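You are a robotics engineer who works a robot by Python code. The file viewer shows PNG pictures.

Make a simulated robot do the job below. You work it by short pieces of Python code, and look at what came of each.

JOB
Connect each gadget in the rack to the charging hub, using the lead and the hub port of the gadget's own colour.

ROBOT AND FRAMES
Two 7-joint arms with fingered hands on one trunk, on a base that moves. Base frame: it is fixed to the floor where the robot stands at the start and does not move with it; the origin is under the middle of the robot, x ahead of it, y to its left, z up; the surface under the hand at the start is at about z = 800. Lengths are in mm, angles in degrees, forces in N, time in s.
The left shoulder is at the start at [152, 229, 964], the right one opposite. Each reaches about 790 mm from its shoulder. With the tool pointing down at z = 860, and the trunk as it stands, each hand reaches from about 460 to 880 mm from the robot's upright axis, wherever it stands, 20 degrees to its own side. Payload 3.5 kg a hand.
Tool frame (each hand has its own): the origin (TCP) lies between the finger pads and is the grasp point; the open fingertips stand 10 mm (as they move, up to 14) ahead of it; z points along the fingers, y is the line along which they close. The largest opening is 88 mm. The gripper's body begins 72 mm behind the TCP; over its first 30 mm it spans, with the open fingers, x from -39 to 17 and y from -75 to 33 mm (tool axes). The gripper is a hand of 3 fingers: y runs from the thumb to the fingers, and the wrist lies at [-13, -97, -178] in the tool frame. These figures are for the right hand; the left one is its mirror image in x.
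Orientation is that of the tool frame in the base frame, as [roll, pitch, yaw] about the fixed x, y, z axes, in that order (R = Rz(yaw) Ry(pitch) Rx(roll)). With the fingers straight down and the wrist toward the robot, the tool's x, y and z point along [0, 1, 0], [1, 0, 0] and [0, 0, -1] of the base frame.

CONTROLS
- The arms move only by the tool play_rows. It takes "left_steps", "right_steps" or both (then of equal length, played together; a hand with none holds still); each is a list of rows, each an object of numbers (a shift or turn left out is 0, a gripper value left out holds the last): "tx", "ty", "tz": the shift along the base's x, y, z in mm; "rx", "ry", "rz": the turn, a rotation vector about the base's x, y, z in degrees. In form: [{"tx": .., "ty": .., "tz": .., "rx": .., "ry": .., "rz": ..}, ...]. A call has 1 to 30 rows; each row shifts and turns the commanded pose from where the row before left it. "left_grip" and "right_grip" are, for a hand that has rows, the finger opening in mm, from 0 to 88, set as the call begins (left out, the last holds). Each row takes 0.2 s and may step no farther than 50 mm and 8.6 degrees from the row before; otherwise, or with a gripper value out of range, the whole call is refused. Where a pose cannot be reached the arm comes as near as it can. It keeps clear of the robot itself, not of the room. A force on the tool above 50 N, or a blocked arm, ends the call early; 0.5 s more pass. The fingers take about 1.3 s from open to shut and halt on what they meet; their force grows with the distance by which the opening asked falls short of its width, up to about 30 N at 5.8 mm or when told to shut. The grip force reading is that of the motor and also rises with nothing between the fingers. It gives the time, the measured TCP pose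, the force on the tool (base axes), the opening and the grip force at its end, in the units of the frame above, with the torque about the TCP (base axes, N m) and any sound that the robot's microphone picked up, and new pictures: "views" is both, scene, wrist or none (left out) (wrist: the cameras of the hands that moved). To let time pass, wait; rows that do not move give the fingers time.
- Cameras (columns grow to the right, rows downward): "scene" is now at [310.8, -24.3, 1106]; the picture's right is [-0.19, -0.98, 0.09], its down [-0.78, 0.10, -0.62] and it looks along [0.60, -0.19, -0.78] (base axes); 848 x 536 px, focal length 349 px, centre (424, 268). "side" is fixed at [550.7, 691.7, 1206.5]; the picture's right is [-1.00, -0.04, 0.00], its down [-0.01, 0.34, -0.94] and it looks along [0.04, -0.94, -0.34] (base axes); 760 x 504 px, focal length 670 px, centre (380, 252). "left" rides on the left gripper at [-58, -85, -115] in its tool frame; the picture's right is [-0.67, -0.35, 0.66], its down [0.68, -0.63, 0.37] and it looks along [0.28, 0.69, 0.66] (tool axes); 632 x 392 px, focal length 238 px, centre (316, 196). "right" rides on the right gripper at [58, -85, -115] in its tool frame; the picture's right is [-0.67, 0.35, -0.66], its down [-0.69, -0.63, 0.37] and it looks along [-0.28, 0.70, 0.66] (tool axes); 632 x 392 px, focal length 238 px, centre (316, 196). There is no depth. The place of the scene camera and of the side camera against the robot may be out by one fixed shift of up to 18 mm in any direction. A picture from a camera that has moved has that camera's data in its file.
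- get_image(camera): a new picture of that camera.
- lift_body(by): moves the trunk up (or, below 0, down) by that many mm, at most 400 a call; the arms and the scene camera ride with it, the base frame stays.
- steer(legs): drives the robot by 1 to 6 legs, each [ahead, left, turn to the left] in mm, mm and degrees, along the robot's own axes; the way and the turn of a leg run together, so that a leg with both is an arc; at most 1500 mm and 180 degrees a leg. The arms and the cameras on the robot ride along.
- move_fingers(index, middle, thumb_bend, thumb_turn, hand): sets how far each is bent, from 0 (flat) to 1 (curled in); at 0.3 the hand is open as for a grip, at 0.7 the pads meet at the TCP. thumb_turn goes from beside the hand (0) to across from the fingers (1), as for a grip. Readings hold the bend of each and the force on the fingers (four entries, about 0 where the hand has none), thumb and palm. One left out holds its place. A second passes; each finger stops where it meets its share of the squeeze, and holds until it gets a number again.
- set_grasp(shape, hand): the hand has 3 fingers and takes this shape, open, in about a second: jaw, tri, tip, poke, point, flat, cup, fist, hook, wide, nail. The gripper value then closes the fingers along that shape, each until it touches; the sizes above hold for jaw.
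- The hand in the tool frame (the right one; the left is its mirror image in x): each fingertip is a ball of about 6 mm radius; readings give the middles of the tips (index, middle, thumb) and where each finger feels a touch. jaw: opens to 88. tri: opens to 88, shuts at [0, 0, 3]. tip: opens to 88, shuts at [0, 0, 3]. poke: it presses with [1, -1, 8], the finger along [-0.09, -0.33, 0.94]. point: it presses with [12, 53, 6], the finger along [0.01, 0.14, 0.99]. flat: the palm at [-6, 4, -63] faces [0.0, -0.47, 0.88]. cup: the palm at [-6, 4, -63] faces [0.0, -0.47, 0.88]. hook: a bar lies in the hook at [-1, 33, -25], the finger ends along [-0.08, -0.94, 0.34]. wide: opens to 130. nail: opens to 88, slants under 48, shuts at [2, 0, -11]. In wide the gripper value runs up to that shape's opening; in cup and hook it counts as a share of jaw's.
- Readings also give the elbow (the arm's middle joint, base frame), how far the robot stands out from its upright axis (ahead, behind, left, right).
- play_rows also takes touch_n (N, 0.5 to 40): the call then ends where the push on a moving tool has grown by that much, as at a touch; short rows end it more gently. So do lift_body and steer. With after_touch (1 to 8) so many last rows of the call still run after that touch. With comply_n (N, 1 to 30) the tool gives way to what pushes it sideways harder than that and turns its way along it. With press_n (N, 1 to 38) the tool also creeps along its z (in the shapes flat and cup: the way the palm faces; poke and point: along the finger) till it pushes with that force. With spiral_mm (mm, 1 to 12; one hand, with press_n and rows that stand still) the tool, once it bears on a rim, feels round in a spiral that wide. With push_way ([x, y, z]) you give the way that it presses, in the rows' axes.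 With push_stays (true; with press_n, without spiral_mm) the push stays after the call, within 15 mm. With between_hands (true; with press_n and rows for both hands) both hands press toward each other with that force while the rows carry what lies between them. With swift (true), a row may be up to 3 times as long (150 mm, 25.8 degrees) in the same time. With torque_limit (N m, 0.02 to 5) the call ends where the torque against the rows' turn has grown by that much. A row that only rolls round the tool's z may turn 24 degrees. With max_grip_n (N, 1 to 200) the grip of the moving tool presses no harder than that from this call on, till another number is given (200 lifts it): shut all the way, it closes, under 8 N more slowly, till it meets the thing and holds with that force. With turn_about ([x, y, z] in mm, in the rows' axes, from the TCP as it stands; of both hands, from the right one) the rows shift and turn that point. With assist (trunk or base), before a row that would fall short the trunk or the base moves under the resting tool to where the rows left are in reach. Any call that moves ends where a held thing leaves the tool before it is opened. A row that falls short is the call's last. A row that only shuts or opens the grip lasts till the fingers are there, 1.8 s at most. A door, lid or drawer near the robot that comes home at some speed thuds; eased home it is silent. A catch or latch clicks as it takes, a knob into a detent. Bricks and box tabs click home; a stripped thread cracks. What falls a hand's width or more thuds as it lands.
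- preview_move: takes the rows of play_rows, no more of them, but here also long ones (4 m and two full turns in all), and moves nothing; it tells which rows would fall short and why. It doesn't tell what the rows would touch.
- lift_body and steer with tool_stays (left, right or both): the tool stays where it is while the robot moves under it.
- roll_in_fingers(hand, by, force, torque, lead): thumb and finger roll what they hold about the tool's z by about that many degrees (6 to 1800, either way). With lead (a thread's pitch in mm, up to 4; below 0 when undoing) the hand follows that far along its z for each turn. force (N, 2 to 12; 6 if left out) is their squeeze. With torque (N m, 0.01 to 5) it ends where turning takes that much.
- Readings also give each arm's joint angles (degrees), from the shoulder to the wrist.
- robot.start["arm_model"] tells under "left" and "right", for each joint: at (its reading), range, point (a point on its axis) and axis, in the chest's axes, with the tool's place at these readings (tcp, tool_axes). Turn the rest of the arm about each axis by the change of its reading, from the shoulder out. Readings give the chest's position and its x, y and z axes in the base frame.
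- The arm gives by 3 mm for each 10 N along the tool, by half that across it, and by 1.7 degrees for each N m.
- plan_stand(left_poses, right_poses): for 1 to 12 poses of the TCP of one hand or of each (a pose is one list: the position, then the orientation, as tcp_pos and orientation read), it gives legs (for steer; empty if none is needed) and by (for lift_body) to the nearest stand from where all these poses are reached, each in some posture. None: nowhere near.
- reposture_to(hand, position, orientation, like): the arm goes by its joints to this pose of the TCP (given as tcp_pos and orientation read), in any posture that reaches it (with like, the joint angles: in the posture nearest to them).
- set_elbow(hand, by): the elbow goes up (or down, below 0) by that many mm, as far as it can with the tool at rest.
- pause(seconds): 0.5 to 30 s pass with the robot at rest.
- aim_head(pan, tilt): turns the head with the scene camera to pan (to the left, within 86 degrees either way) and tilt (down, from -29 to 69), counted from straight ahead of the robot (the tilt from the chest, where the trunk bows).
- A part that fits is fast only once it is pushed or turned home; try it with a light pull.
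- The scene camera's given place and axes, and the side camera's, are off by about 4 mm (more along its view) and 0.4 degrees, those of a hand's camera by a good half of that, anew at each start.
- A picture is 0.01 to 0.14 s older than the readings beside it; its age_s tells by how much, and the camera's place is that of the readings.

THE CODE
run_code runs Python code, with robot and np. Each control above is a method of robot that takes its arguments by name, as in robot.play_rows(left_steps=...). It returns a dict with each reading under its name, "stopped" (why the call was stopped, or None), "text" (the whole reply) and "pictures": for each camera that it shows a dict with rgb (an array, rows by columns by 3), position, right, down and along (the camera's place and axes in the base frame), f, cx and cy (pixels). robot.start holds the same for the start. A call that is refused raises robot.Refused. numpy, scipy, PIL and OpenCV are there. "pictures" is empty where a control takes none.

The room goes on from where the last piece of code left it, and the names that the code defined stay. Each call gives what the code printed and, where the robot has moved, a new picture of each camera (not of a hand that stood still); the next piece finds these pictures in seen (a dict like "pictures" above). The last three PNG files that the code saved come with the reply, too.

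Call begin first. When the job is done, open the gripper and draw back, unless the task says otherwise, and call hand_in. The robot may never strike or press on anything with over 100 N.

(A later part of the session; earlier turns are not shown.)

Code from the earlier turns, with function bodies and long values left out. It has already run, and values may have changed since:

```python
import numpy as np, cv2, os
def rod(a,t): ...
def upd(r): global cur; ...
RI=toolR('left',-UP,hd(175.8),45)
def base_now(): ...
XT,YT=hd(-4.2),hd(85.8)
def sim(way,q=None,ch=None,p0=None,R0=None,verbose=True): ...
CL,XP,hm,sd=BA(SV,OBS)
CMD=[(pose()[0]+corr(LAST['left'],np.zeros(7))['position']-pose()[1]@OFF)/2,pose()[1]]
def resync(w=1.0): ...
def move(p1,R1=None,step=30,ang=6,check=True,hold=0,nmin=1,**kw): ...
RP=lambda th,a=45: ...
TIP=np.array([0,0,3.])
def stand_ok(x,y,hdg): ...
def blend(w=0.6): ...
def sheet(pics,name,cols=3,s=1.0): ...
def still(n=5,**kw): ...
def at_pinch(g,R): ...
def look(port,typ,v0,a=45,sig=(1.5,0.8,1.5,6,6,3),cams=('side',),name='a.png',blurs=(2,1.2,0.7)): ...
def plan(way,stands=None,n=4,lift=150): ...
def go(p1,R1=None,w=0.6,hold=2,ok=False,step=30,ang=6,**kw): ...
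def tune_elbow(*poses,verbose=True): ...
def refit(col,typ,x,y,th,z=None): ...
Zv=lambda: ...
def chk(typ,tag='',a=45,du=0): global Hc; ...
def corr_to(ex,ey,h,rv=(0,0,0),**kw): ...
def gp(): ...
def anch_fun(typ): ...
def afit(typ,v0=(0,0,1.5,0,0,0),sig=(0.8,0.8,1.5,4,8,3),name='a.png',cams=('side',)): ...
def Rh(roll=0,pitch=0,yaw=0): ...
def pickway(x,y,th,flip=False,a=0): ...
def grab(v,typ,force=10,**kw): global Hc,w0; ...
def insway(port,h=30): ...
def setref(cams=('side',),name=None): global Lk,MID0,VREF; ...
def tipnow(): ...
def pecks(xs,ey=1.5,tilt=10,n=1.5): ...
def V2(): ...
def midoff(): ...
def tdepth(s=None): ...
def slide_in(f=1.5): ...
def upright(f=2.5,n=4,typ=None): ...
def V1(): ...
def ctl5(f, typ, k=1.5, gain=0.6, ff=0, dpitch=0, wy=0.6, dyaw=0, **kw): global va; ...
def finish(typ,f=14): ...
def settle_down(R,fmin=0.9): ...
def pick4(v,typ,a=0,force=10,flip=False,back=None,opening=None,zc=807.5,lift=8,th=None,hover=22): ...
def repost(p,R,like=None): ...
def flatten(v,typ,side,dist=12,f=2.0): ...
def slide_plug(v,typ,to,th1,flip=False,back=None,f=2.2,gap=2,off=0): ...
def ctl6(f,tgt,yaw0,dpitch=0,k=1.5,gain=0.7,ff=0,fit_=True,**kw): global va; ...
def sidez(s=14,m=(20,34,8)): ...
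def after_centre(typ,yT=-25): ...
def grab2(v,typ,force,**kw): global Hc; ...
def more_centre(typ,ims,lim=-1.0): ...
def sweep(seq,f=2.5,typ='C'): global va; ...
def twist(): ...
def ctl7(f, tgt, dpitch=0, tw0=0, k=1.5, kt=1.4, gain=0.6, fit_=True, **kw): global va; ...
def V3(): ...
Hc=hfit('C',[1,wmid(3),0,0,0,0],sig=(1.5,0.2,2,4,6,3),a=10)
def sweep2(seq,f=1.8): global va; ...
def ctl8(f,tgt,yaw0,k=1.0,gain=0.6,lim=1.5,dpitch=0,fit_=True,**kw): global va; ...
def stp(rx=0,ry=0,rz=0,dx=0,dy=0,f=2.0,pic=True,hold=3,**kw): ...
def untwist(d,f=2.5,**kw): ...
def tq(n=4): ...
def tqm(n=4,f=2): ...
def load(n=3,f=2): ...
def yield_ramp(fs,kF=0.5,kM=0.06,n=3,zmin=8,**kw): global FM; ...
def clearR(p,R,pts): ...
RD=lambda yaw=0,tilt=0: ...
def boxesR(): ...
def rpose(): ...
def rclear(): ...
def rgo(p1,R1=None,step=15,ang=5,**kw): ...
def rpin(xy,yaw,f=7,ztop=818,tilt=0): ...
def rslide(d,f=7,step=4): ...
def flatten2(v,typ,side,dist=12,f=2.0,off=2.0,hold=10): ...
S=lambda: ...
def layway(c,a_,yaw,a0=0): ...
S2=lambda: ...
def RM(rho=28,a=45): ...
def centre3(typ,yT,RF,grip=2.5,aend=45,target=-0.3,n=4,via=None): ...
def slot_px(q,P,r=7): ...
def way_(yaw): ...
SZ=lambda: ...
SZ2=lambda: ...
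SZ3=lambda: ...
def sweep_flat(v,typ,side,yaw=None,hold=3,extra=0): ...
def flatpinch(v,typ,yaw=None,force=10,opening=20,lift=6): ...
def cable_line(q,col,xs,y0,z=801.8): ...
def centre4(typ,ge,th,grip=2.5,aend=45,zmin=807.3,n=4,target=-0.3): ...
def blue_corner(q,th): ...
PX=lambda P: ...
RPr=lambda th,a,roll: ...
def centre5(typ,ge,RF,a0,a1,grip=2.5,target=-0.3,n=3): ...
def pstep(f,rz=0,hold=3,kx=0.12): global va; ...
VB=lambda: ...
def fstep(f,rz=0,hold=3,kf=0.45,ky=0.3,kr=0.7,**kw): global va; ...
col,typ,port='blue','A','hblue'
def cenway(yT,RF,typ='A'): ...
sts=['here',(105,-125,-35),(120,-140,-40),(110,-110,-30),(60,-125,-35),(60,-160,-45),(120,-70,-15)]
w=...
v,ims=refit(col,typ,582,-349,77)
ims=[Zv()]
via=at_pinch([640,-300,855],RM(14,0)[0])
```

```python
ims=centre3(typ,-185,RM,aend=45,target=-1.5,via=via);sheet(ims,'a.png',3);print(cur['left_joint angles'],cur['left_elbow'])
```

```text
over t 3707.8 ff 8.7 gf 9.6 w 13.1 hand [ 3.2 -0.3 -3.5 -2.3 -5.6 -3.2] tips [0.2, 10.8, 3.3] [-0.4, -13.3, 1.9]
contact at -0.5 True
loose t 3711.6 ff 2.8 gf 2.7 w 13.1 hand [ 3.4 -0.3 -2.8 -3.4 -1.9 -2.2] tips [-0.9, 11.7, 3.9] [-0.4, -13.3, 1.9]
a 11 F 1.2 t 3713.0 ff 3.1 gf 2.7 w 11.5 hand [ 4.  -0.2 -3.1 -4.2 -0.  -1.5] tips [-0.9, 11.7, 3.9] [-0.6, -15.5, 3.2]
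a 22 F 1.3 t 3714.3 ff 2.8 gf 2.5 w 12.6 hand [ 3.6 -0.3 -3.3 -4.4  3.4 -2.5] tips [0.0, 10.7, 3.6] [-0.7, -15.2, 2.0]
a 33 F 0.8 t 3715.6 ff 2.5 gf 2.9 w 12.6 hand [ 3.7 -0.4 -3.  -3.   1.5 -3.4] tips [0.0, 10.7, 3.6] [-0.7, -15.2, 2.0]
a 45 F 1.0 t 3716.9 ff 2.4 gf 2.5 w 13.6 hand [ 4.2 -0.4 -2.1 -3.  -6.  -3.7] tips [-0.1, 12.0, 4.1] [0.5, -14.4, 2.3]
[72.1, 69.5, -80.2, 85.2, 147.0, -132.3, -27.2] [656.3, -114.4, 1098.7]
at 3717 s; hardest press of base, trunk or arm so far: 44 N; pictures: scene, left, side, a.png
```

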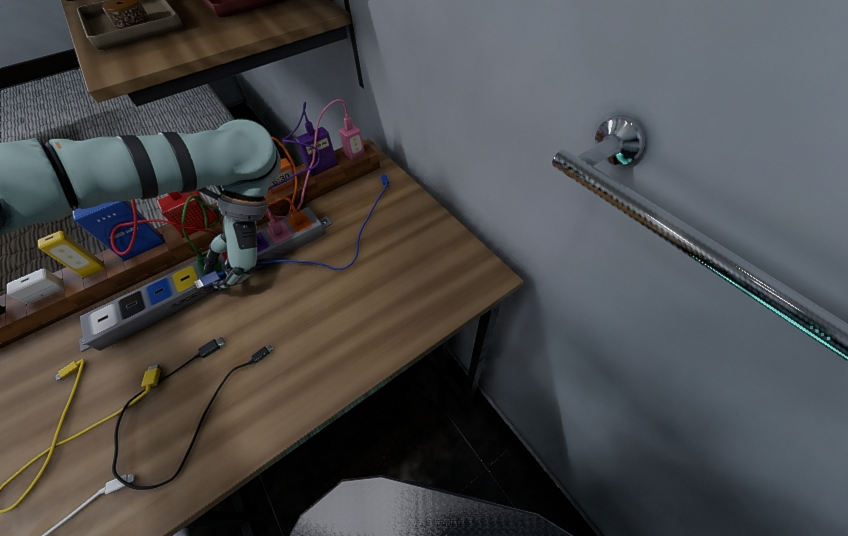

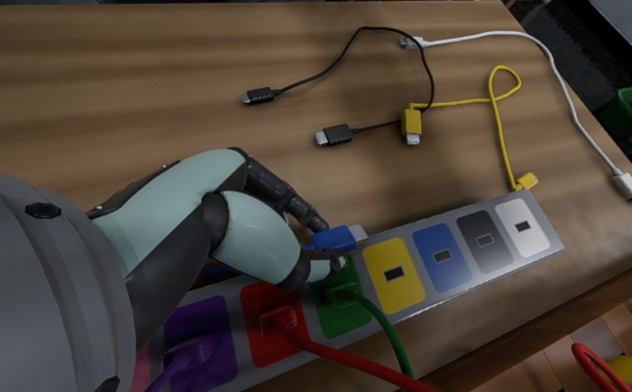

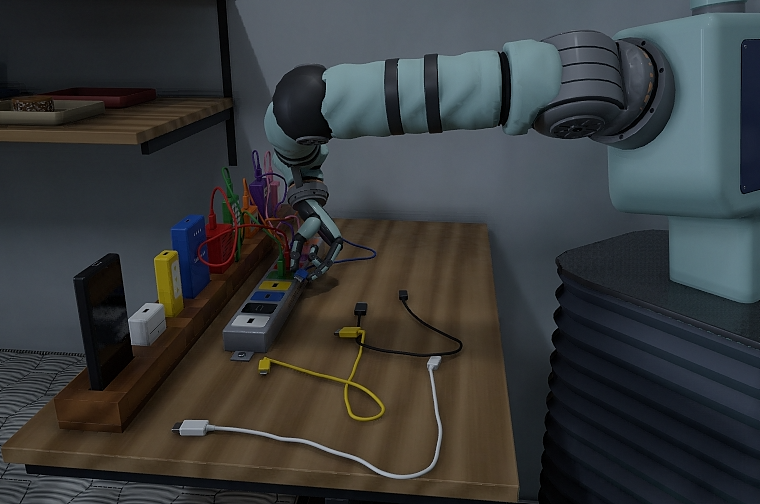

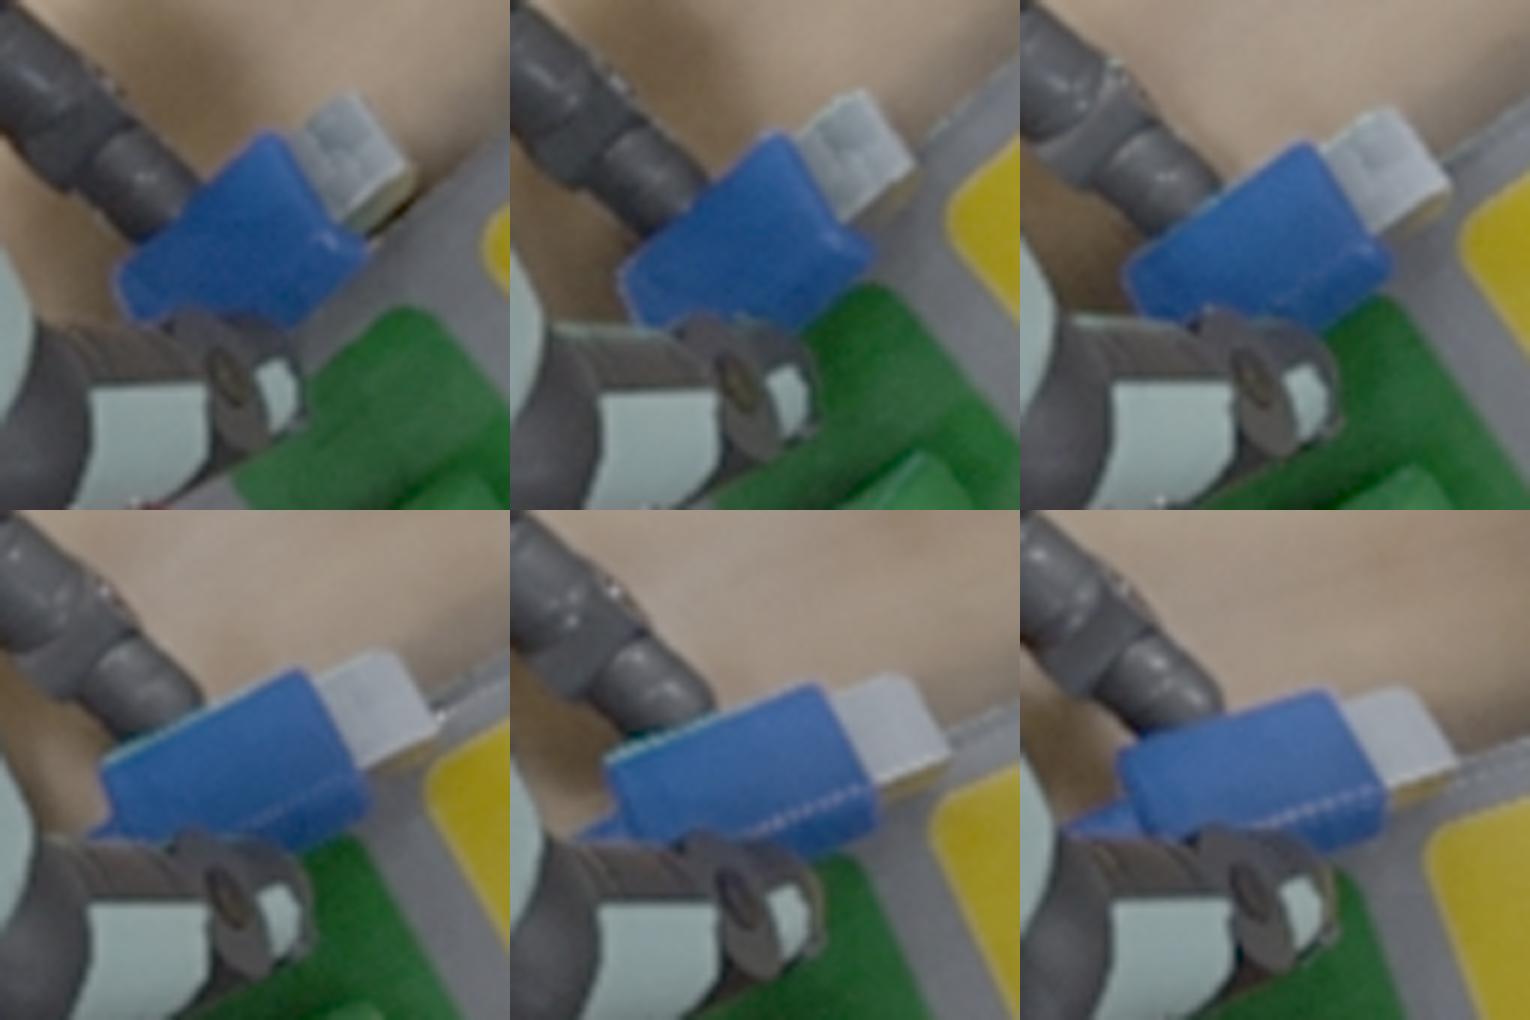

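```python
uc=RM()[1];ims=[]
for i in range(2):
    move(CMD[0]-uc*0.7,step=0.5,hold=2,views='wrist');F=np.array(cur['left_mean force'])@uc;v=chk(typ,'F %.1f'%F,45,0.4)
    if v[2]>-1.5 or F>5: break
ims.append(Zv());still(6,left_grip=0,max_grip_n=9)
g0=CMD[0]+CMD[1]@TIP;g1=g0+uc*14
wayP=[at_pinch(g1,CMD[1]),at_pinch(g1+[-25,-20,22],RM(18,10)[0]),at_pinch([645,-300,895],RP(130,-12)),at_pinch([635,-330,900],RP(160,-30)),at_pinch([632,-340,895],RI)]
sim(wayP)
plan([wayP[-1]],sts,n=7);sheet(ims,'a.png',3)
```

```text
F 1.4 t 3717.8 ff 2.6 gf 2.8 w 13.6 hand [ 4.1 -0.3 -1.6 -2.9 -2.  -3.9] tips [-0.1, 12.0, 4.1] [0.5, -14.4, 2.3]
F 1.7 t 3718.7 ff 2.7 gf 2.0 w 13.2 hand [ 3.9 -0.3 -0.9 -4.2 -1.3 -3.7] tips [-0.1, 12.0, 4.1] [-0.8, -13.7, 1.9]
   [ 689.37 -238.25  847.28] q [  74.   70.  -81.   86.  149. -133.  -26.] err 0.2 elb [ 656. -114. 1103.] (20.7, 'hub', 'h10')
   [ 664.57 -256.66  870.22] q [  58.   85.  -56.  104.  142. -110.  -60.] err 0.2 elb [ 649.  -26. 1120.] (20.7, 'hub', 'h10')
   [ 644.6  -299.52  897.93] q [ 38. 100. -42. 112. 146. -57. -69.] err 0.2 elb [ 620.   42. 1162.] (20.7, 'hub', 'h10')
   [ 633.59 -329.49  902.6 ] q [ 35. 104. -44. 135.  57. -33.  16.] err 0.3 elb [ 613.   51. 1177.] (20.7, 'hub', 'h10')
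   [ 629.88 -339.84  897.12] q [ 10.  36.   0. 141.  47. -99.   1.] err 4.4 elb [506.  -3. 867.] (4.9, 'table', 'upper')
   (50, (110, -110, -30), array([ 55.,  34., -45., 111.,  42., -84.,  14.]), array([ 55.,  34., -45., 111.,  42., -84.,  14.]))
   (50, (60, -125, -35), array([ 54.,  48., -45., 111.,  45., -74.,  14.]), array([ 54.,  48., -45., 111.,  45., -74.,  14.]))
   (43, (120, -70, -15), array([ 85.,  20., -75.,  87.,  44., -64.,  25.]), array([ 85.,  20., -75.,  87.,  44., -64.,  25.]))
   (39, (105, -125, -35), array([ 52.,  45., -45., 118.,  44., -84.,  20.]), array([ 52.,  45., -45., 118.,  44., -84.,  20.]))
   (28, (60, -160, -45), array([ 45.,  74., -45., 126.,  42., -68.,  29.]), array([ 45.,  74., -45., 126.,  42., -68.,  29.]))
   (25, (120, -140, -40), array([ 47.,  55., -45., 128.,  44., -87.,  29.]), array([ 47.,  55., -45., 128.,  44., -87.,  29.]))
at 3720 s; hardest press of base, trunk or arm so far: 44 N; pictures: scene, side, a.png
```

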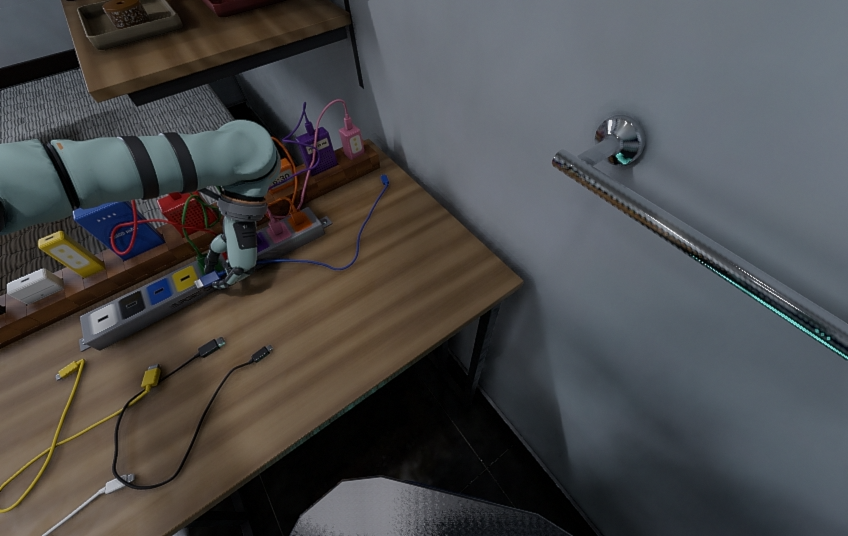

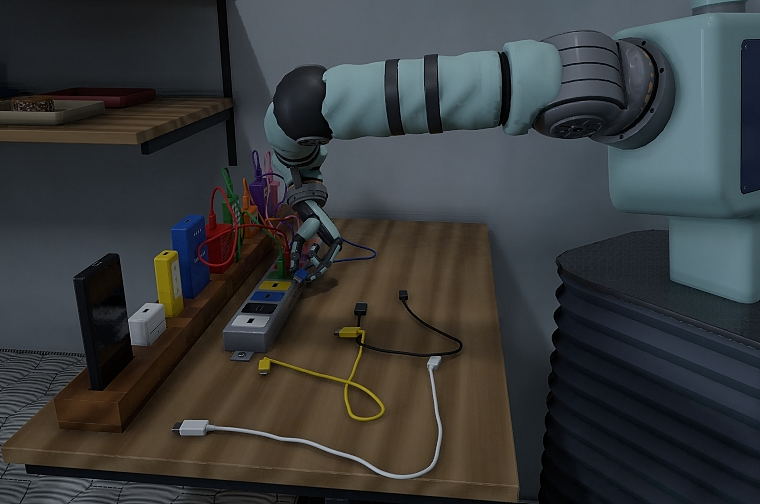

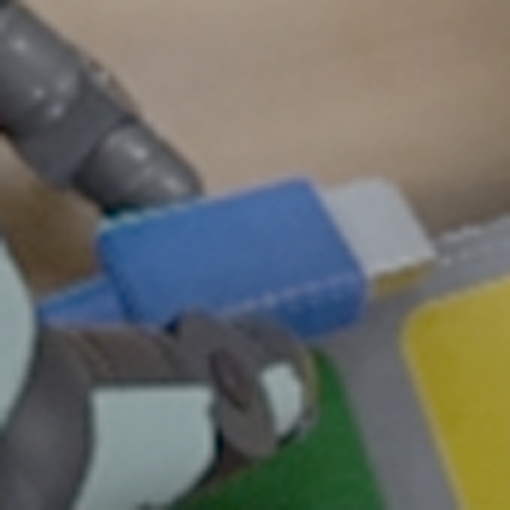

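```python
ims=[]
move(*wayP[0],step=3,hold=1,views='wrist');chk(typ,'up');ims.append(Zv())
move(*wayP[1],step=12,ang=6,views='none')
move(*at_pinch([620,-335,890],RP(130,-12)),step=14,ang=6,hold=1,views='wrist');blend(0.5);chk(typ,'w2');ims.append(Zv())
print(cur['left_joint angles'],cur['left_elbow'],stand_ok(110,-110,-52),stand_ok(110,-110,-30))
x0,y0,h0=base_now();d=rod([0,0,1],-np.radians(h0))@np.array([108-x0,-108-y0,0])
r=upd(robot.steer(legs=[[float(d[0]),float(d[1]),0],[0,0,float(-29-h0)]]));print(r['stopped'],r['robot x, y, heading']);resync();chk(typ,'steered');ims.append(Zv());print(CMD[0])
sheet(ims,'a.png',3)
```

```text
up t 3721.4 ff 8.5 gf 8.6 w 12.7 hand [ 3.8 -0.2 -2.  -2.  -4.2 -5.8] tips [-0.1, 11.2, 3.2] [0.8, -12.8, 2.6]
w2 t 3725.3 ff 8.2 gf 8.9 w 11.6 hand [ 4.1  0.1 -1.9 -6.2 -8.2 -3. ] tips [-0.1, 11.2, 3.2] [-0.7, -12.4, 1.6]
[42.6, 94.4, -43.9, 115.3, 135.7, -56.1, -57.7] [630.5, 21.3, 1141.2] True True
None [107.6, -106.8, -28.5]
steered t 3727.7 ff 8.4 gf 8.8 w 11.6 hand [  4.3   0.3  -2.3  -7.  -10.2  -4. ] tips [-0.1, 11.2, 3.2] [-0.7, -12.4, 1.6]
[631.7 -44.  891.8]
at 3728 s; hardest press of base, trunk or arm so far: 44 N; pictures: scene, right, left, side, a.png
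```

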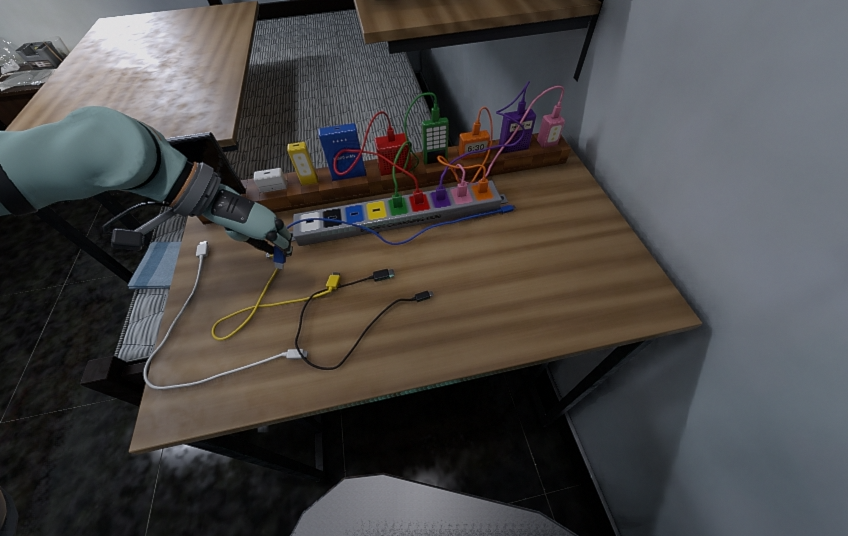

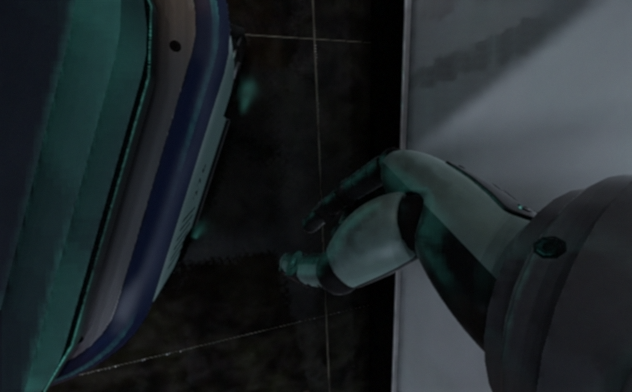

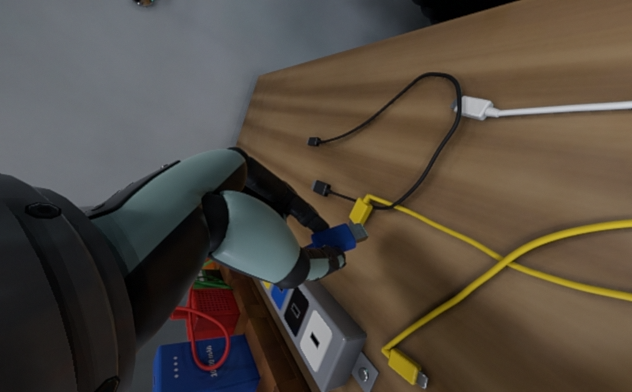

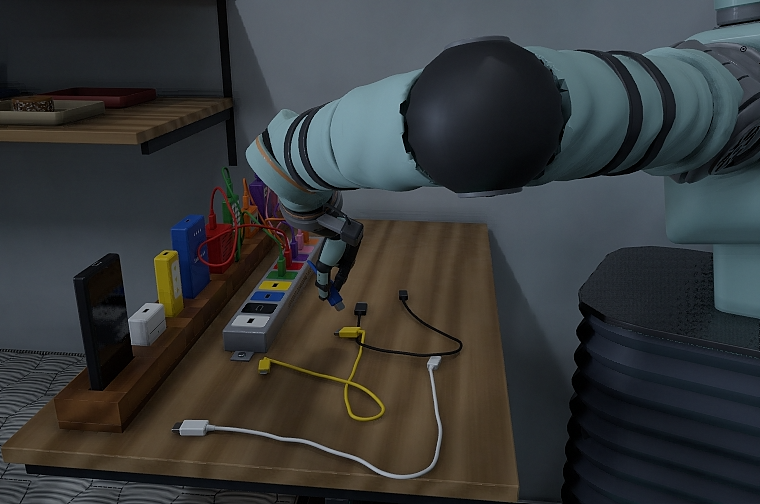

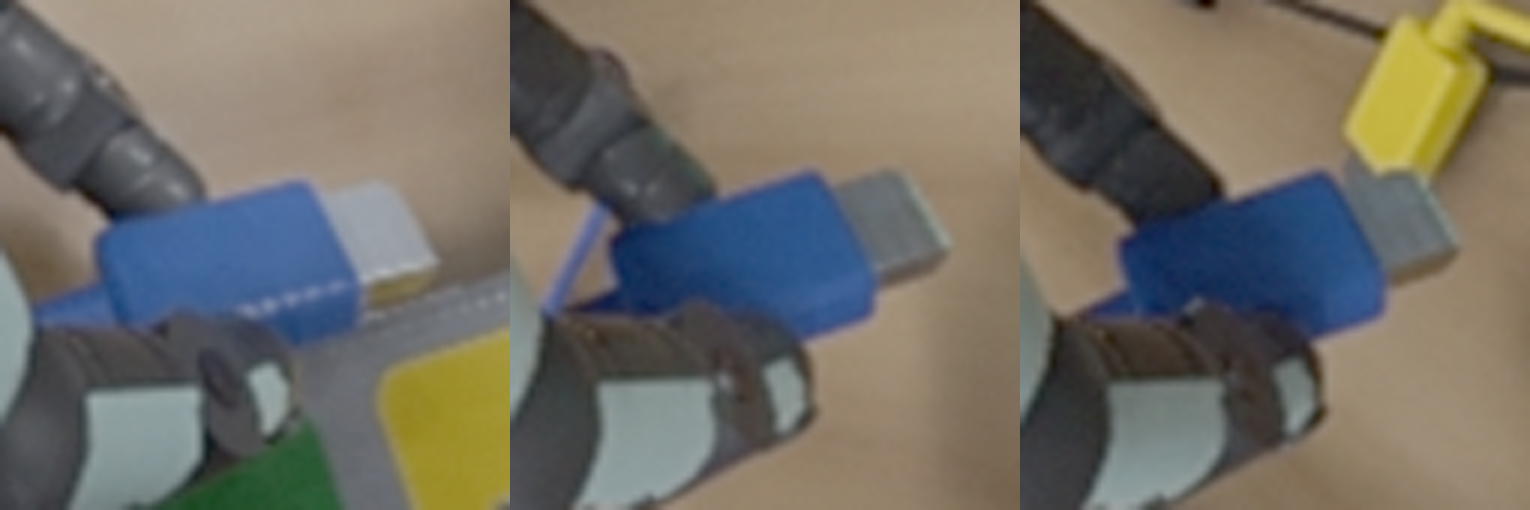

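```python
w=[at_pinch([680,-120,895],RP(168,-35)),at_pinch(XP[port]+[-6,0,52],RI)]
sim(w)
go(*w[0],step=14,hold=0,w=0);go(*w[1],step=12)
tune_elbow(at_pinch(XP[port]+[0,0,30],RI),at_pinch(XP[port]+[0,0,20],Rh(0,22,0)),tuple(CMD))
chk(typ,'hover');Lk=look(port,typ,Hc['v'],sig=(1.5,0.3,1.5,5,6,3),cams=('side',))
```

```text
[ 678.32 -119.64  897.46] q [ 48.  85. -48. 122.  74. -38. -16.] err 0.2 elb [ 521.  262. 1104.] (72.4, 'hub', 'h12')
   [ 724.24 -161.84  884.87] q [ 47.  70. -46. 116.  49. -49.   1.] err 0.2 elb [ 540.  220. 1041.] (49.4, 'hub', 'h12')
elbow: q3 -70 score 57 dz 64 [ 62  77 -66 117  41 -42  16] 1096
hover t 3734.5 ff 8.8 gf 8.4 w 12.8 hand [ 4.6  0.3 -0.8 -0.3 -9.8 -0.2] tips [-0.4, 10.5, 3.8] [-1.9, -12.1, 2.5]
cam fix [ 0.57 -1.32  0.19] 3 rms 0.01
hand [ 4.53  0.11 -0.64  0.65 -9.97 -0.06] shift [-0.21 -0.07  0.07] | tip-port (x,y,z) [-10.65, -2.75, 27.17] tilt [ 0.92 10.23 -0.44] tool-cmd [ 0.36 -1.48  0.1 ]
at 3734 s; hardest press of base, trunk or arm so far: 44 N; pictures: scene, left, side, a.png
```

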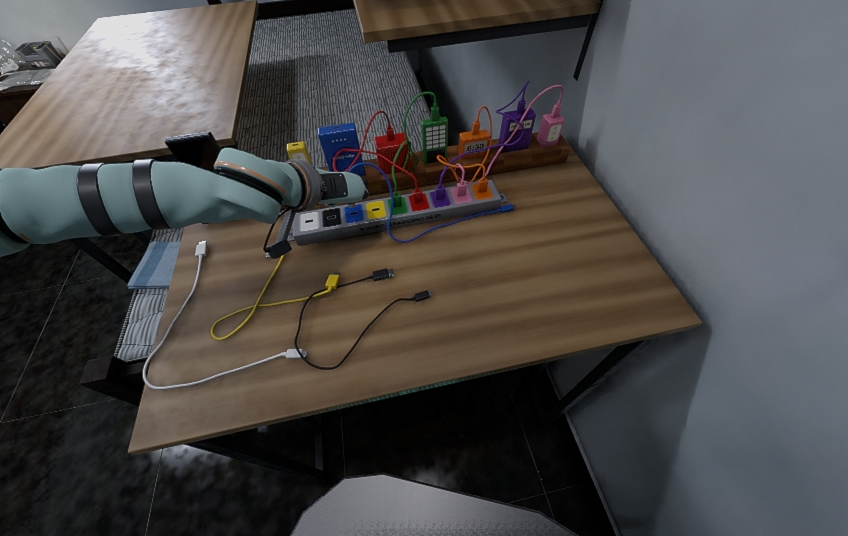

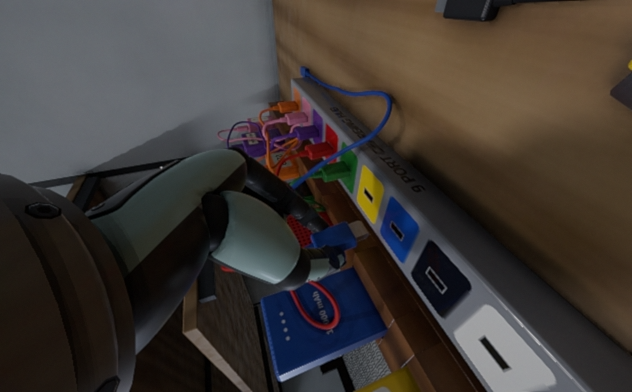

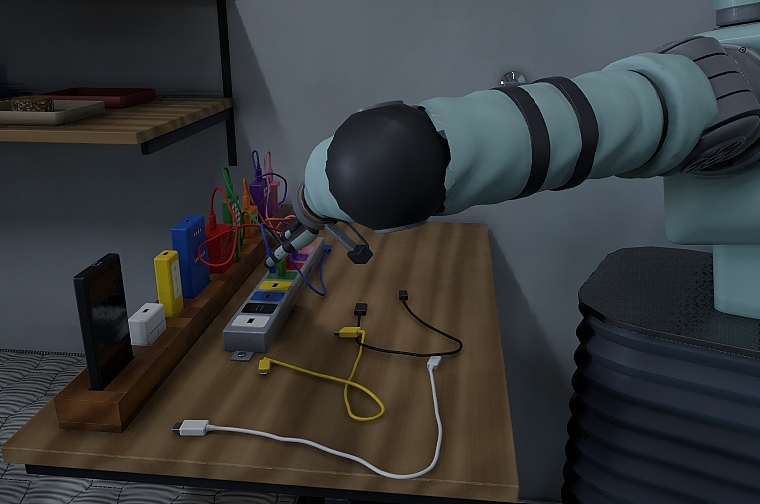

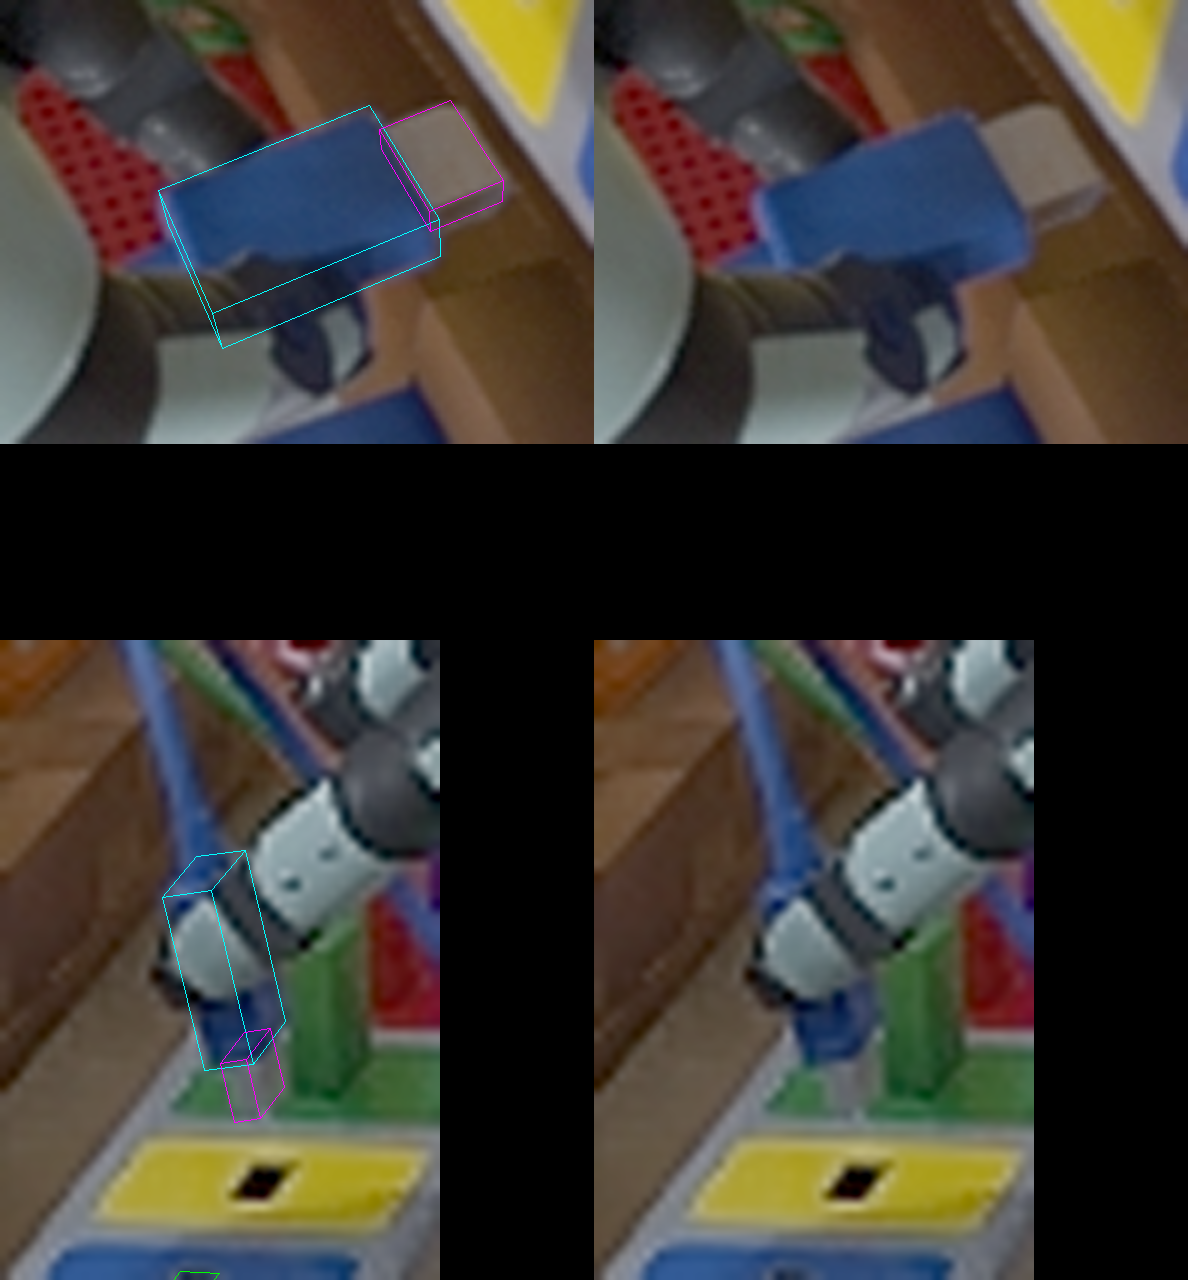

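```python
corr_to(0,0,9,rv=-YT*7.5)
Lk=look(port,typ,Lk['v'],sig=(1.5,0.3,1.5,5,6,3),cams=('side',));setref()
corr_to(0,1.5,4,rv=XT*(10-Lk['ang'][0]))
ims=[];ok=pecks([0.3,0.9,-0.3,1.5,-0.9]);print(ok)
sheet(ims,'b.png',3)
```

```text
cam fix [ 0.13 -1.28 -1.44] 3 rms 0.09
hand [ 4.53  0.21 -1.24  8.12 -7.76  1.61] shift [ 0.02 -0.09  0.2 ] | tip-port (x,y,z) [1.57, -1.14, 7.73] tilt [-1.27  0.44 -8.21] tool-cmd [ 0.4  -1.93 -1.24]
ref e [2.11, -0.13, 8.04] tilt [ -0.5  -0.8 -12.8] hand [ 4.1 -0.5 -1.3 12.7 -6.5  1. ]
peck 0.3 air [0.3 1.6 3.5] down [1.3 2.6 1.1] corner 0.0 F [-0.1 -0.4 -0.4]
peck 0.9 air [1.1 1.3 2.7] down [ 0.7  0.5 -1.4] corner -2.5 F [ 0.1 -0.1  0.9]
True
at 3750 s; hardest press of base, trunk or arm so far: 44 N; pictures: scene, left, side, a.png, b.png
```

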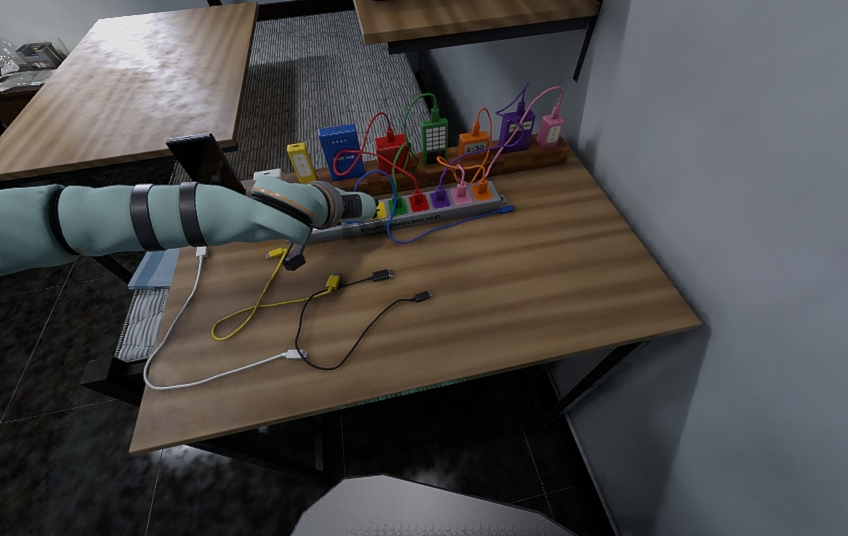

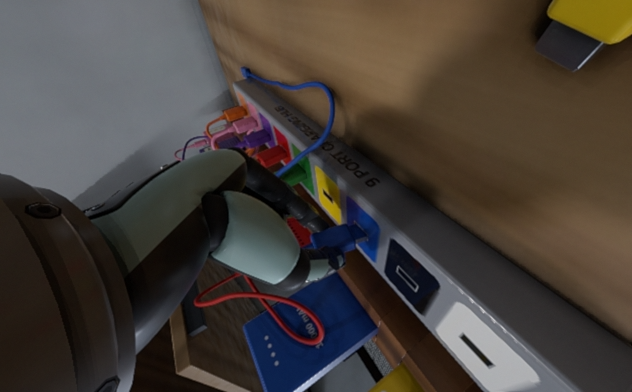

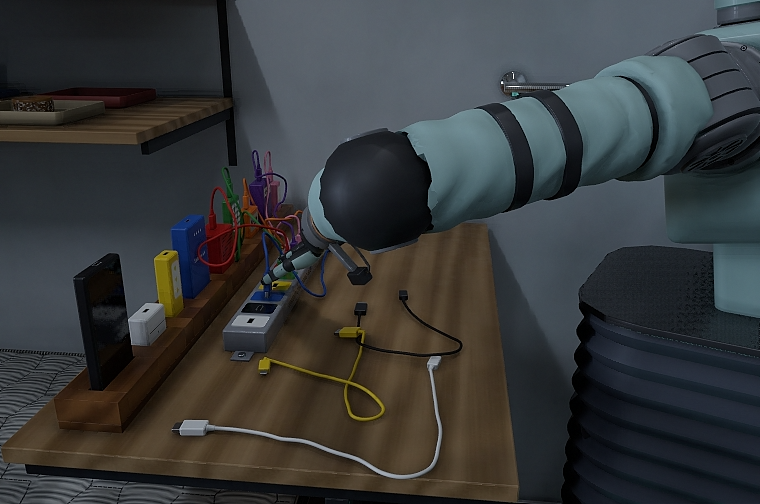

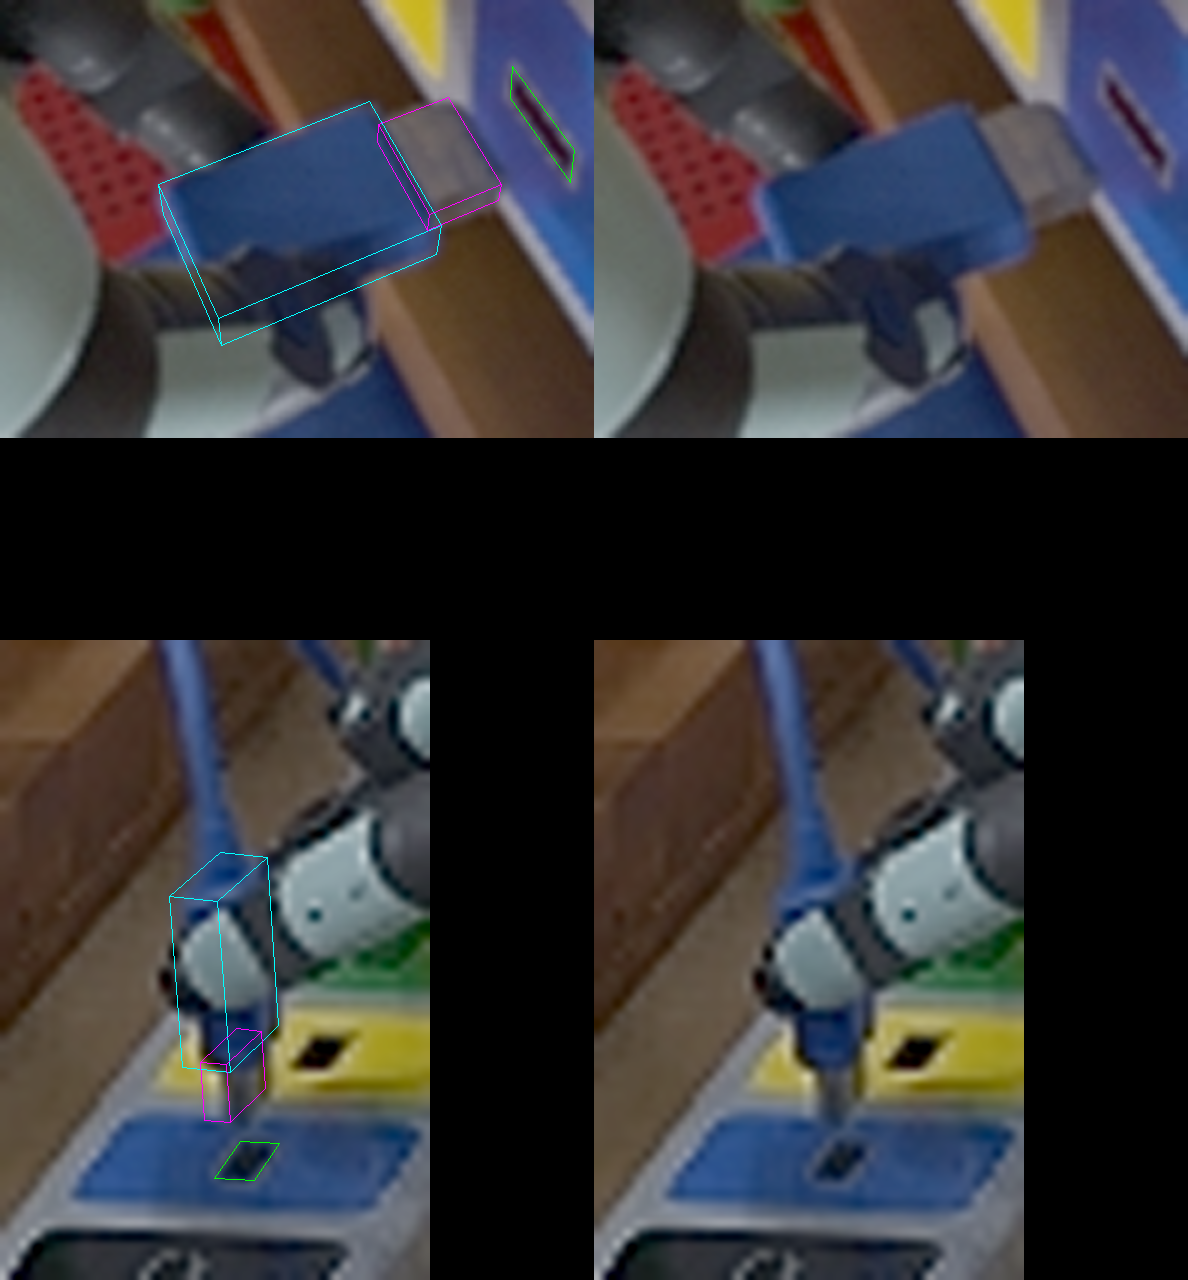

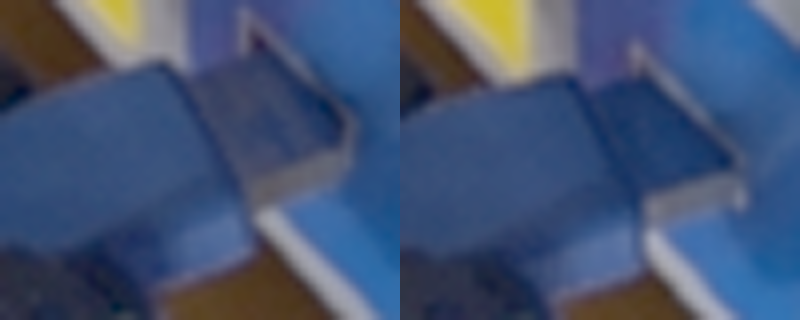

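```python
VREF=np.array([4.5,0.1,-1.0,3,-8.5,0.5]);ims=[];MO=midoff();print(MO)
upright()
va=afit(typ,v0=(0,0,2,0,0,0))
sheet(ims,'b.png',4)
```

```text
[-1.84  1.43 25.68]
up depth 2.1 mid [-2.  -2.3 23.6] line y5 r13 gz 22.8 F [-0.1 -0.5  2.2] hand [ 7. -7.  3.] ff 8.8  
up depth 2.7 mid [-1.6 -0.8 23. ] line y3 r5 gz 23.3 F [ 0.  -0.8  4.1] hand [ 2. -7. -0.] ff 8.4  
up depth 2.1 mid [-2.5  0.9 23.5] line y-0 r2 gz 23.9 F [ 0.  -0.5  3. ] hand [ 0. -7. -3.] ff 8.4  
up depth 2.2 mid [-1.6  1.6 23.5] line y2 r2 gz 23.9 F [-0.2 -0.3  2.7] hand [-0. -7. -0.] ff 8.3  
afit port [0.6 0.9] depth 0.1 tilt [ 1.2 -2.4  2.4] sd [0.2 0.2 0.1 0.4 0.4 0.8]
at 3755 s; hardest press of base, trunk or arm so far: 44 N; pictures: scene, left, side, a.png, b.png
```

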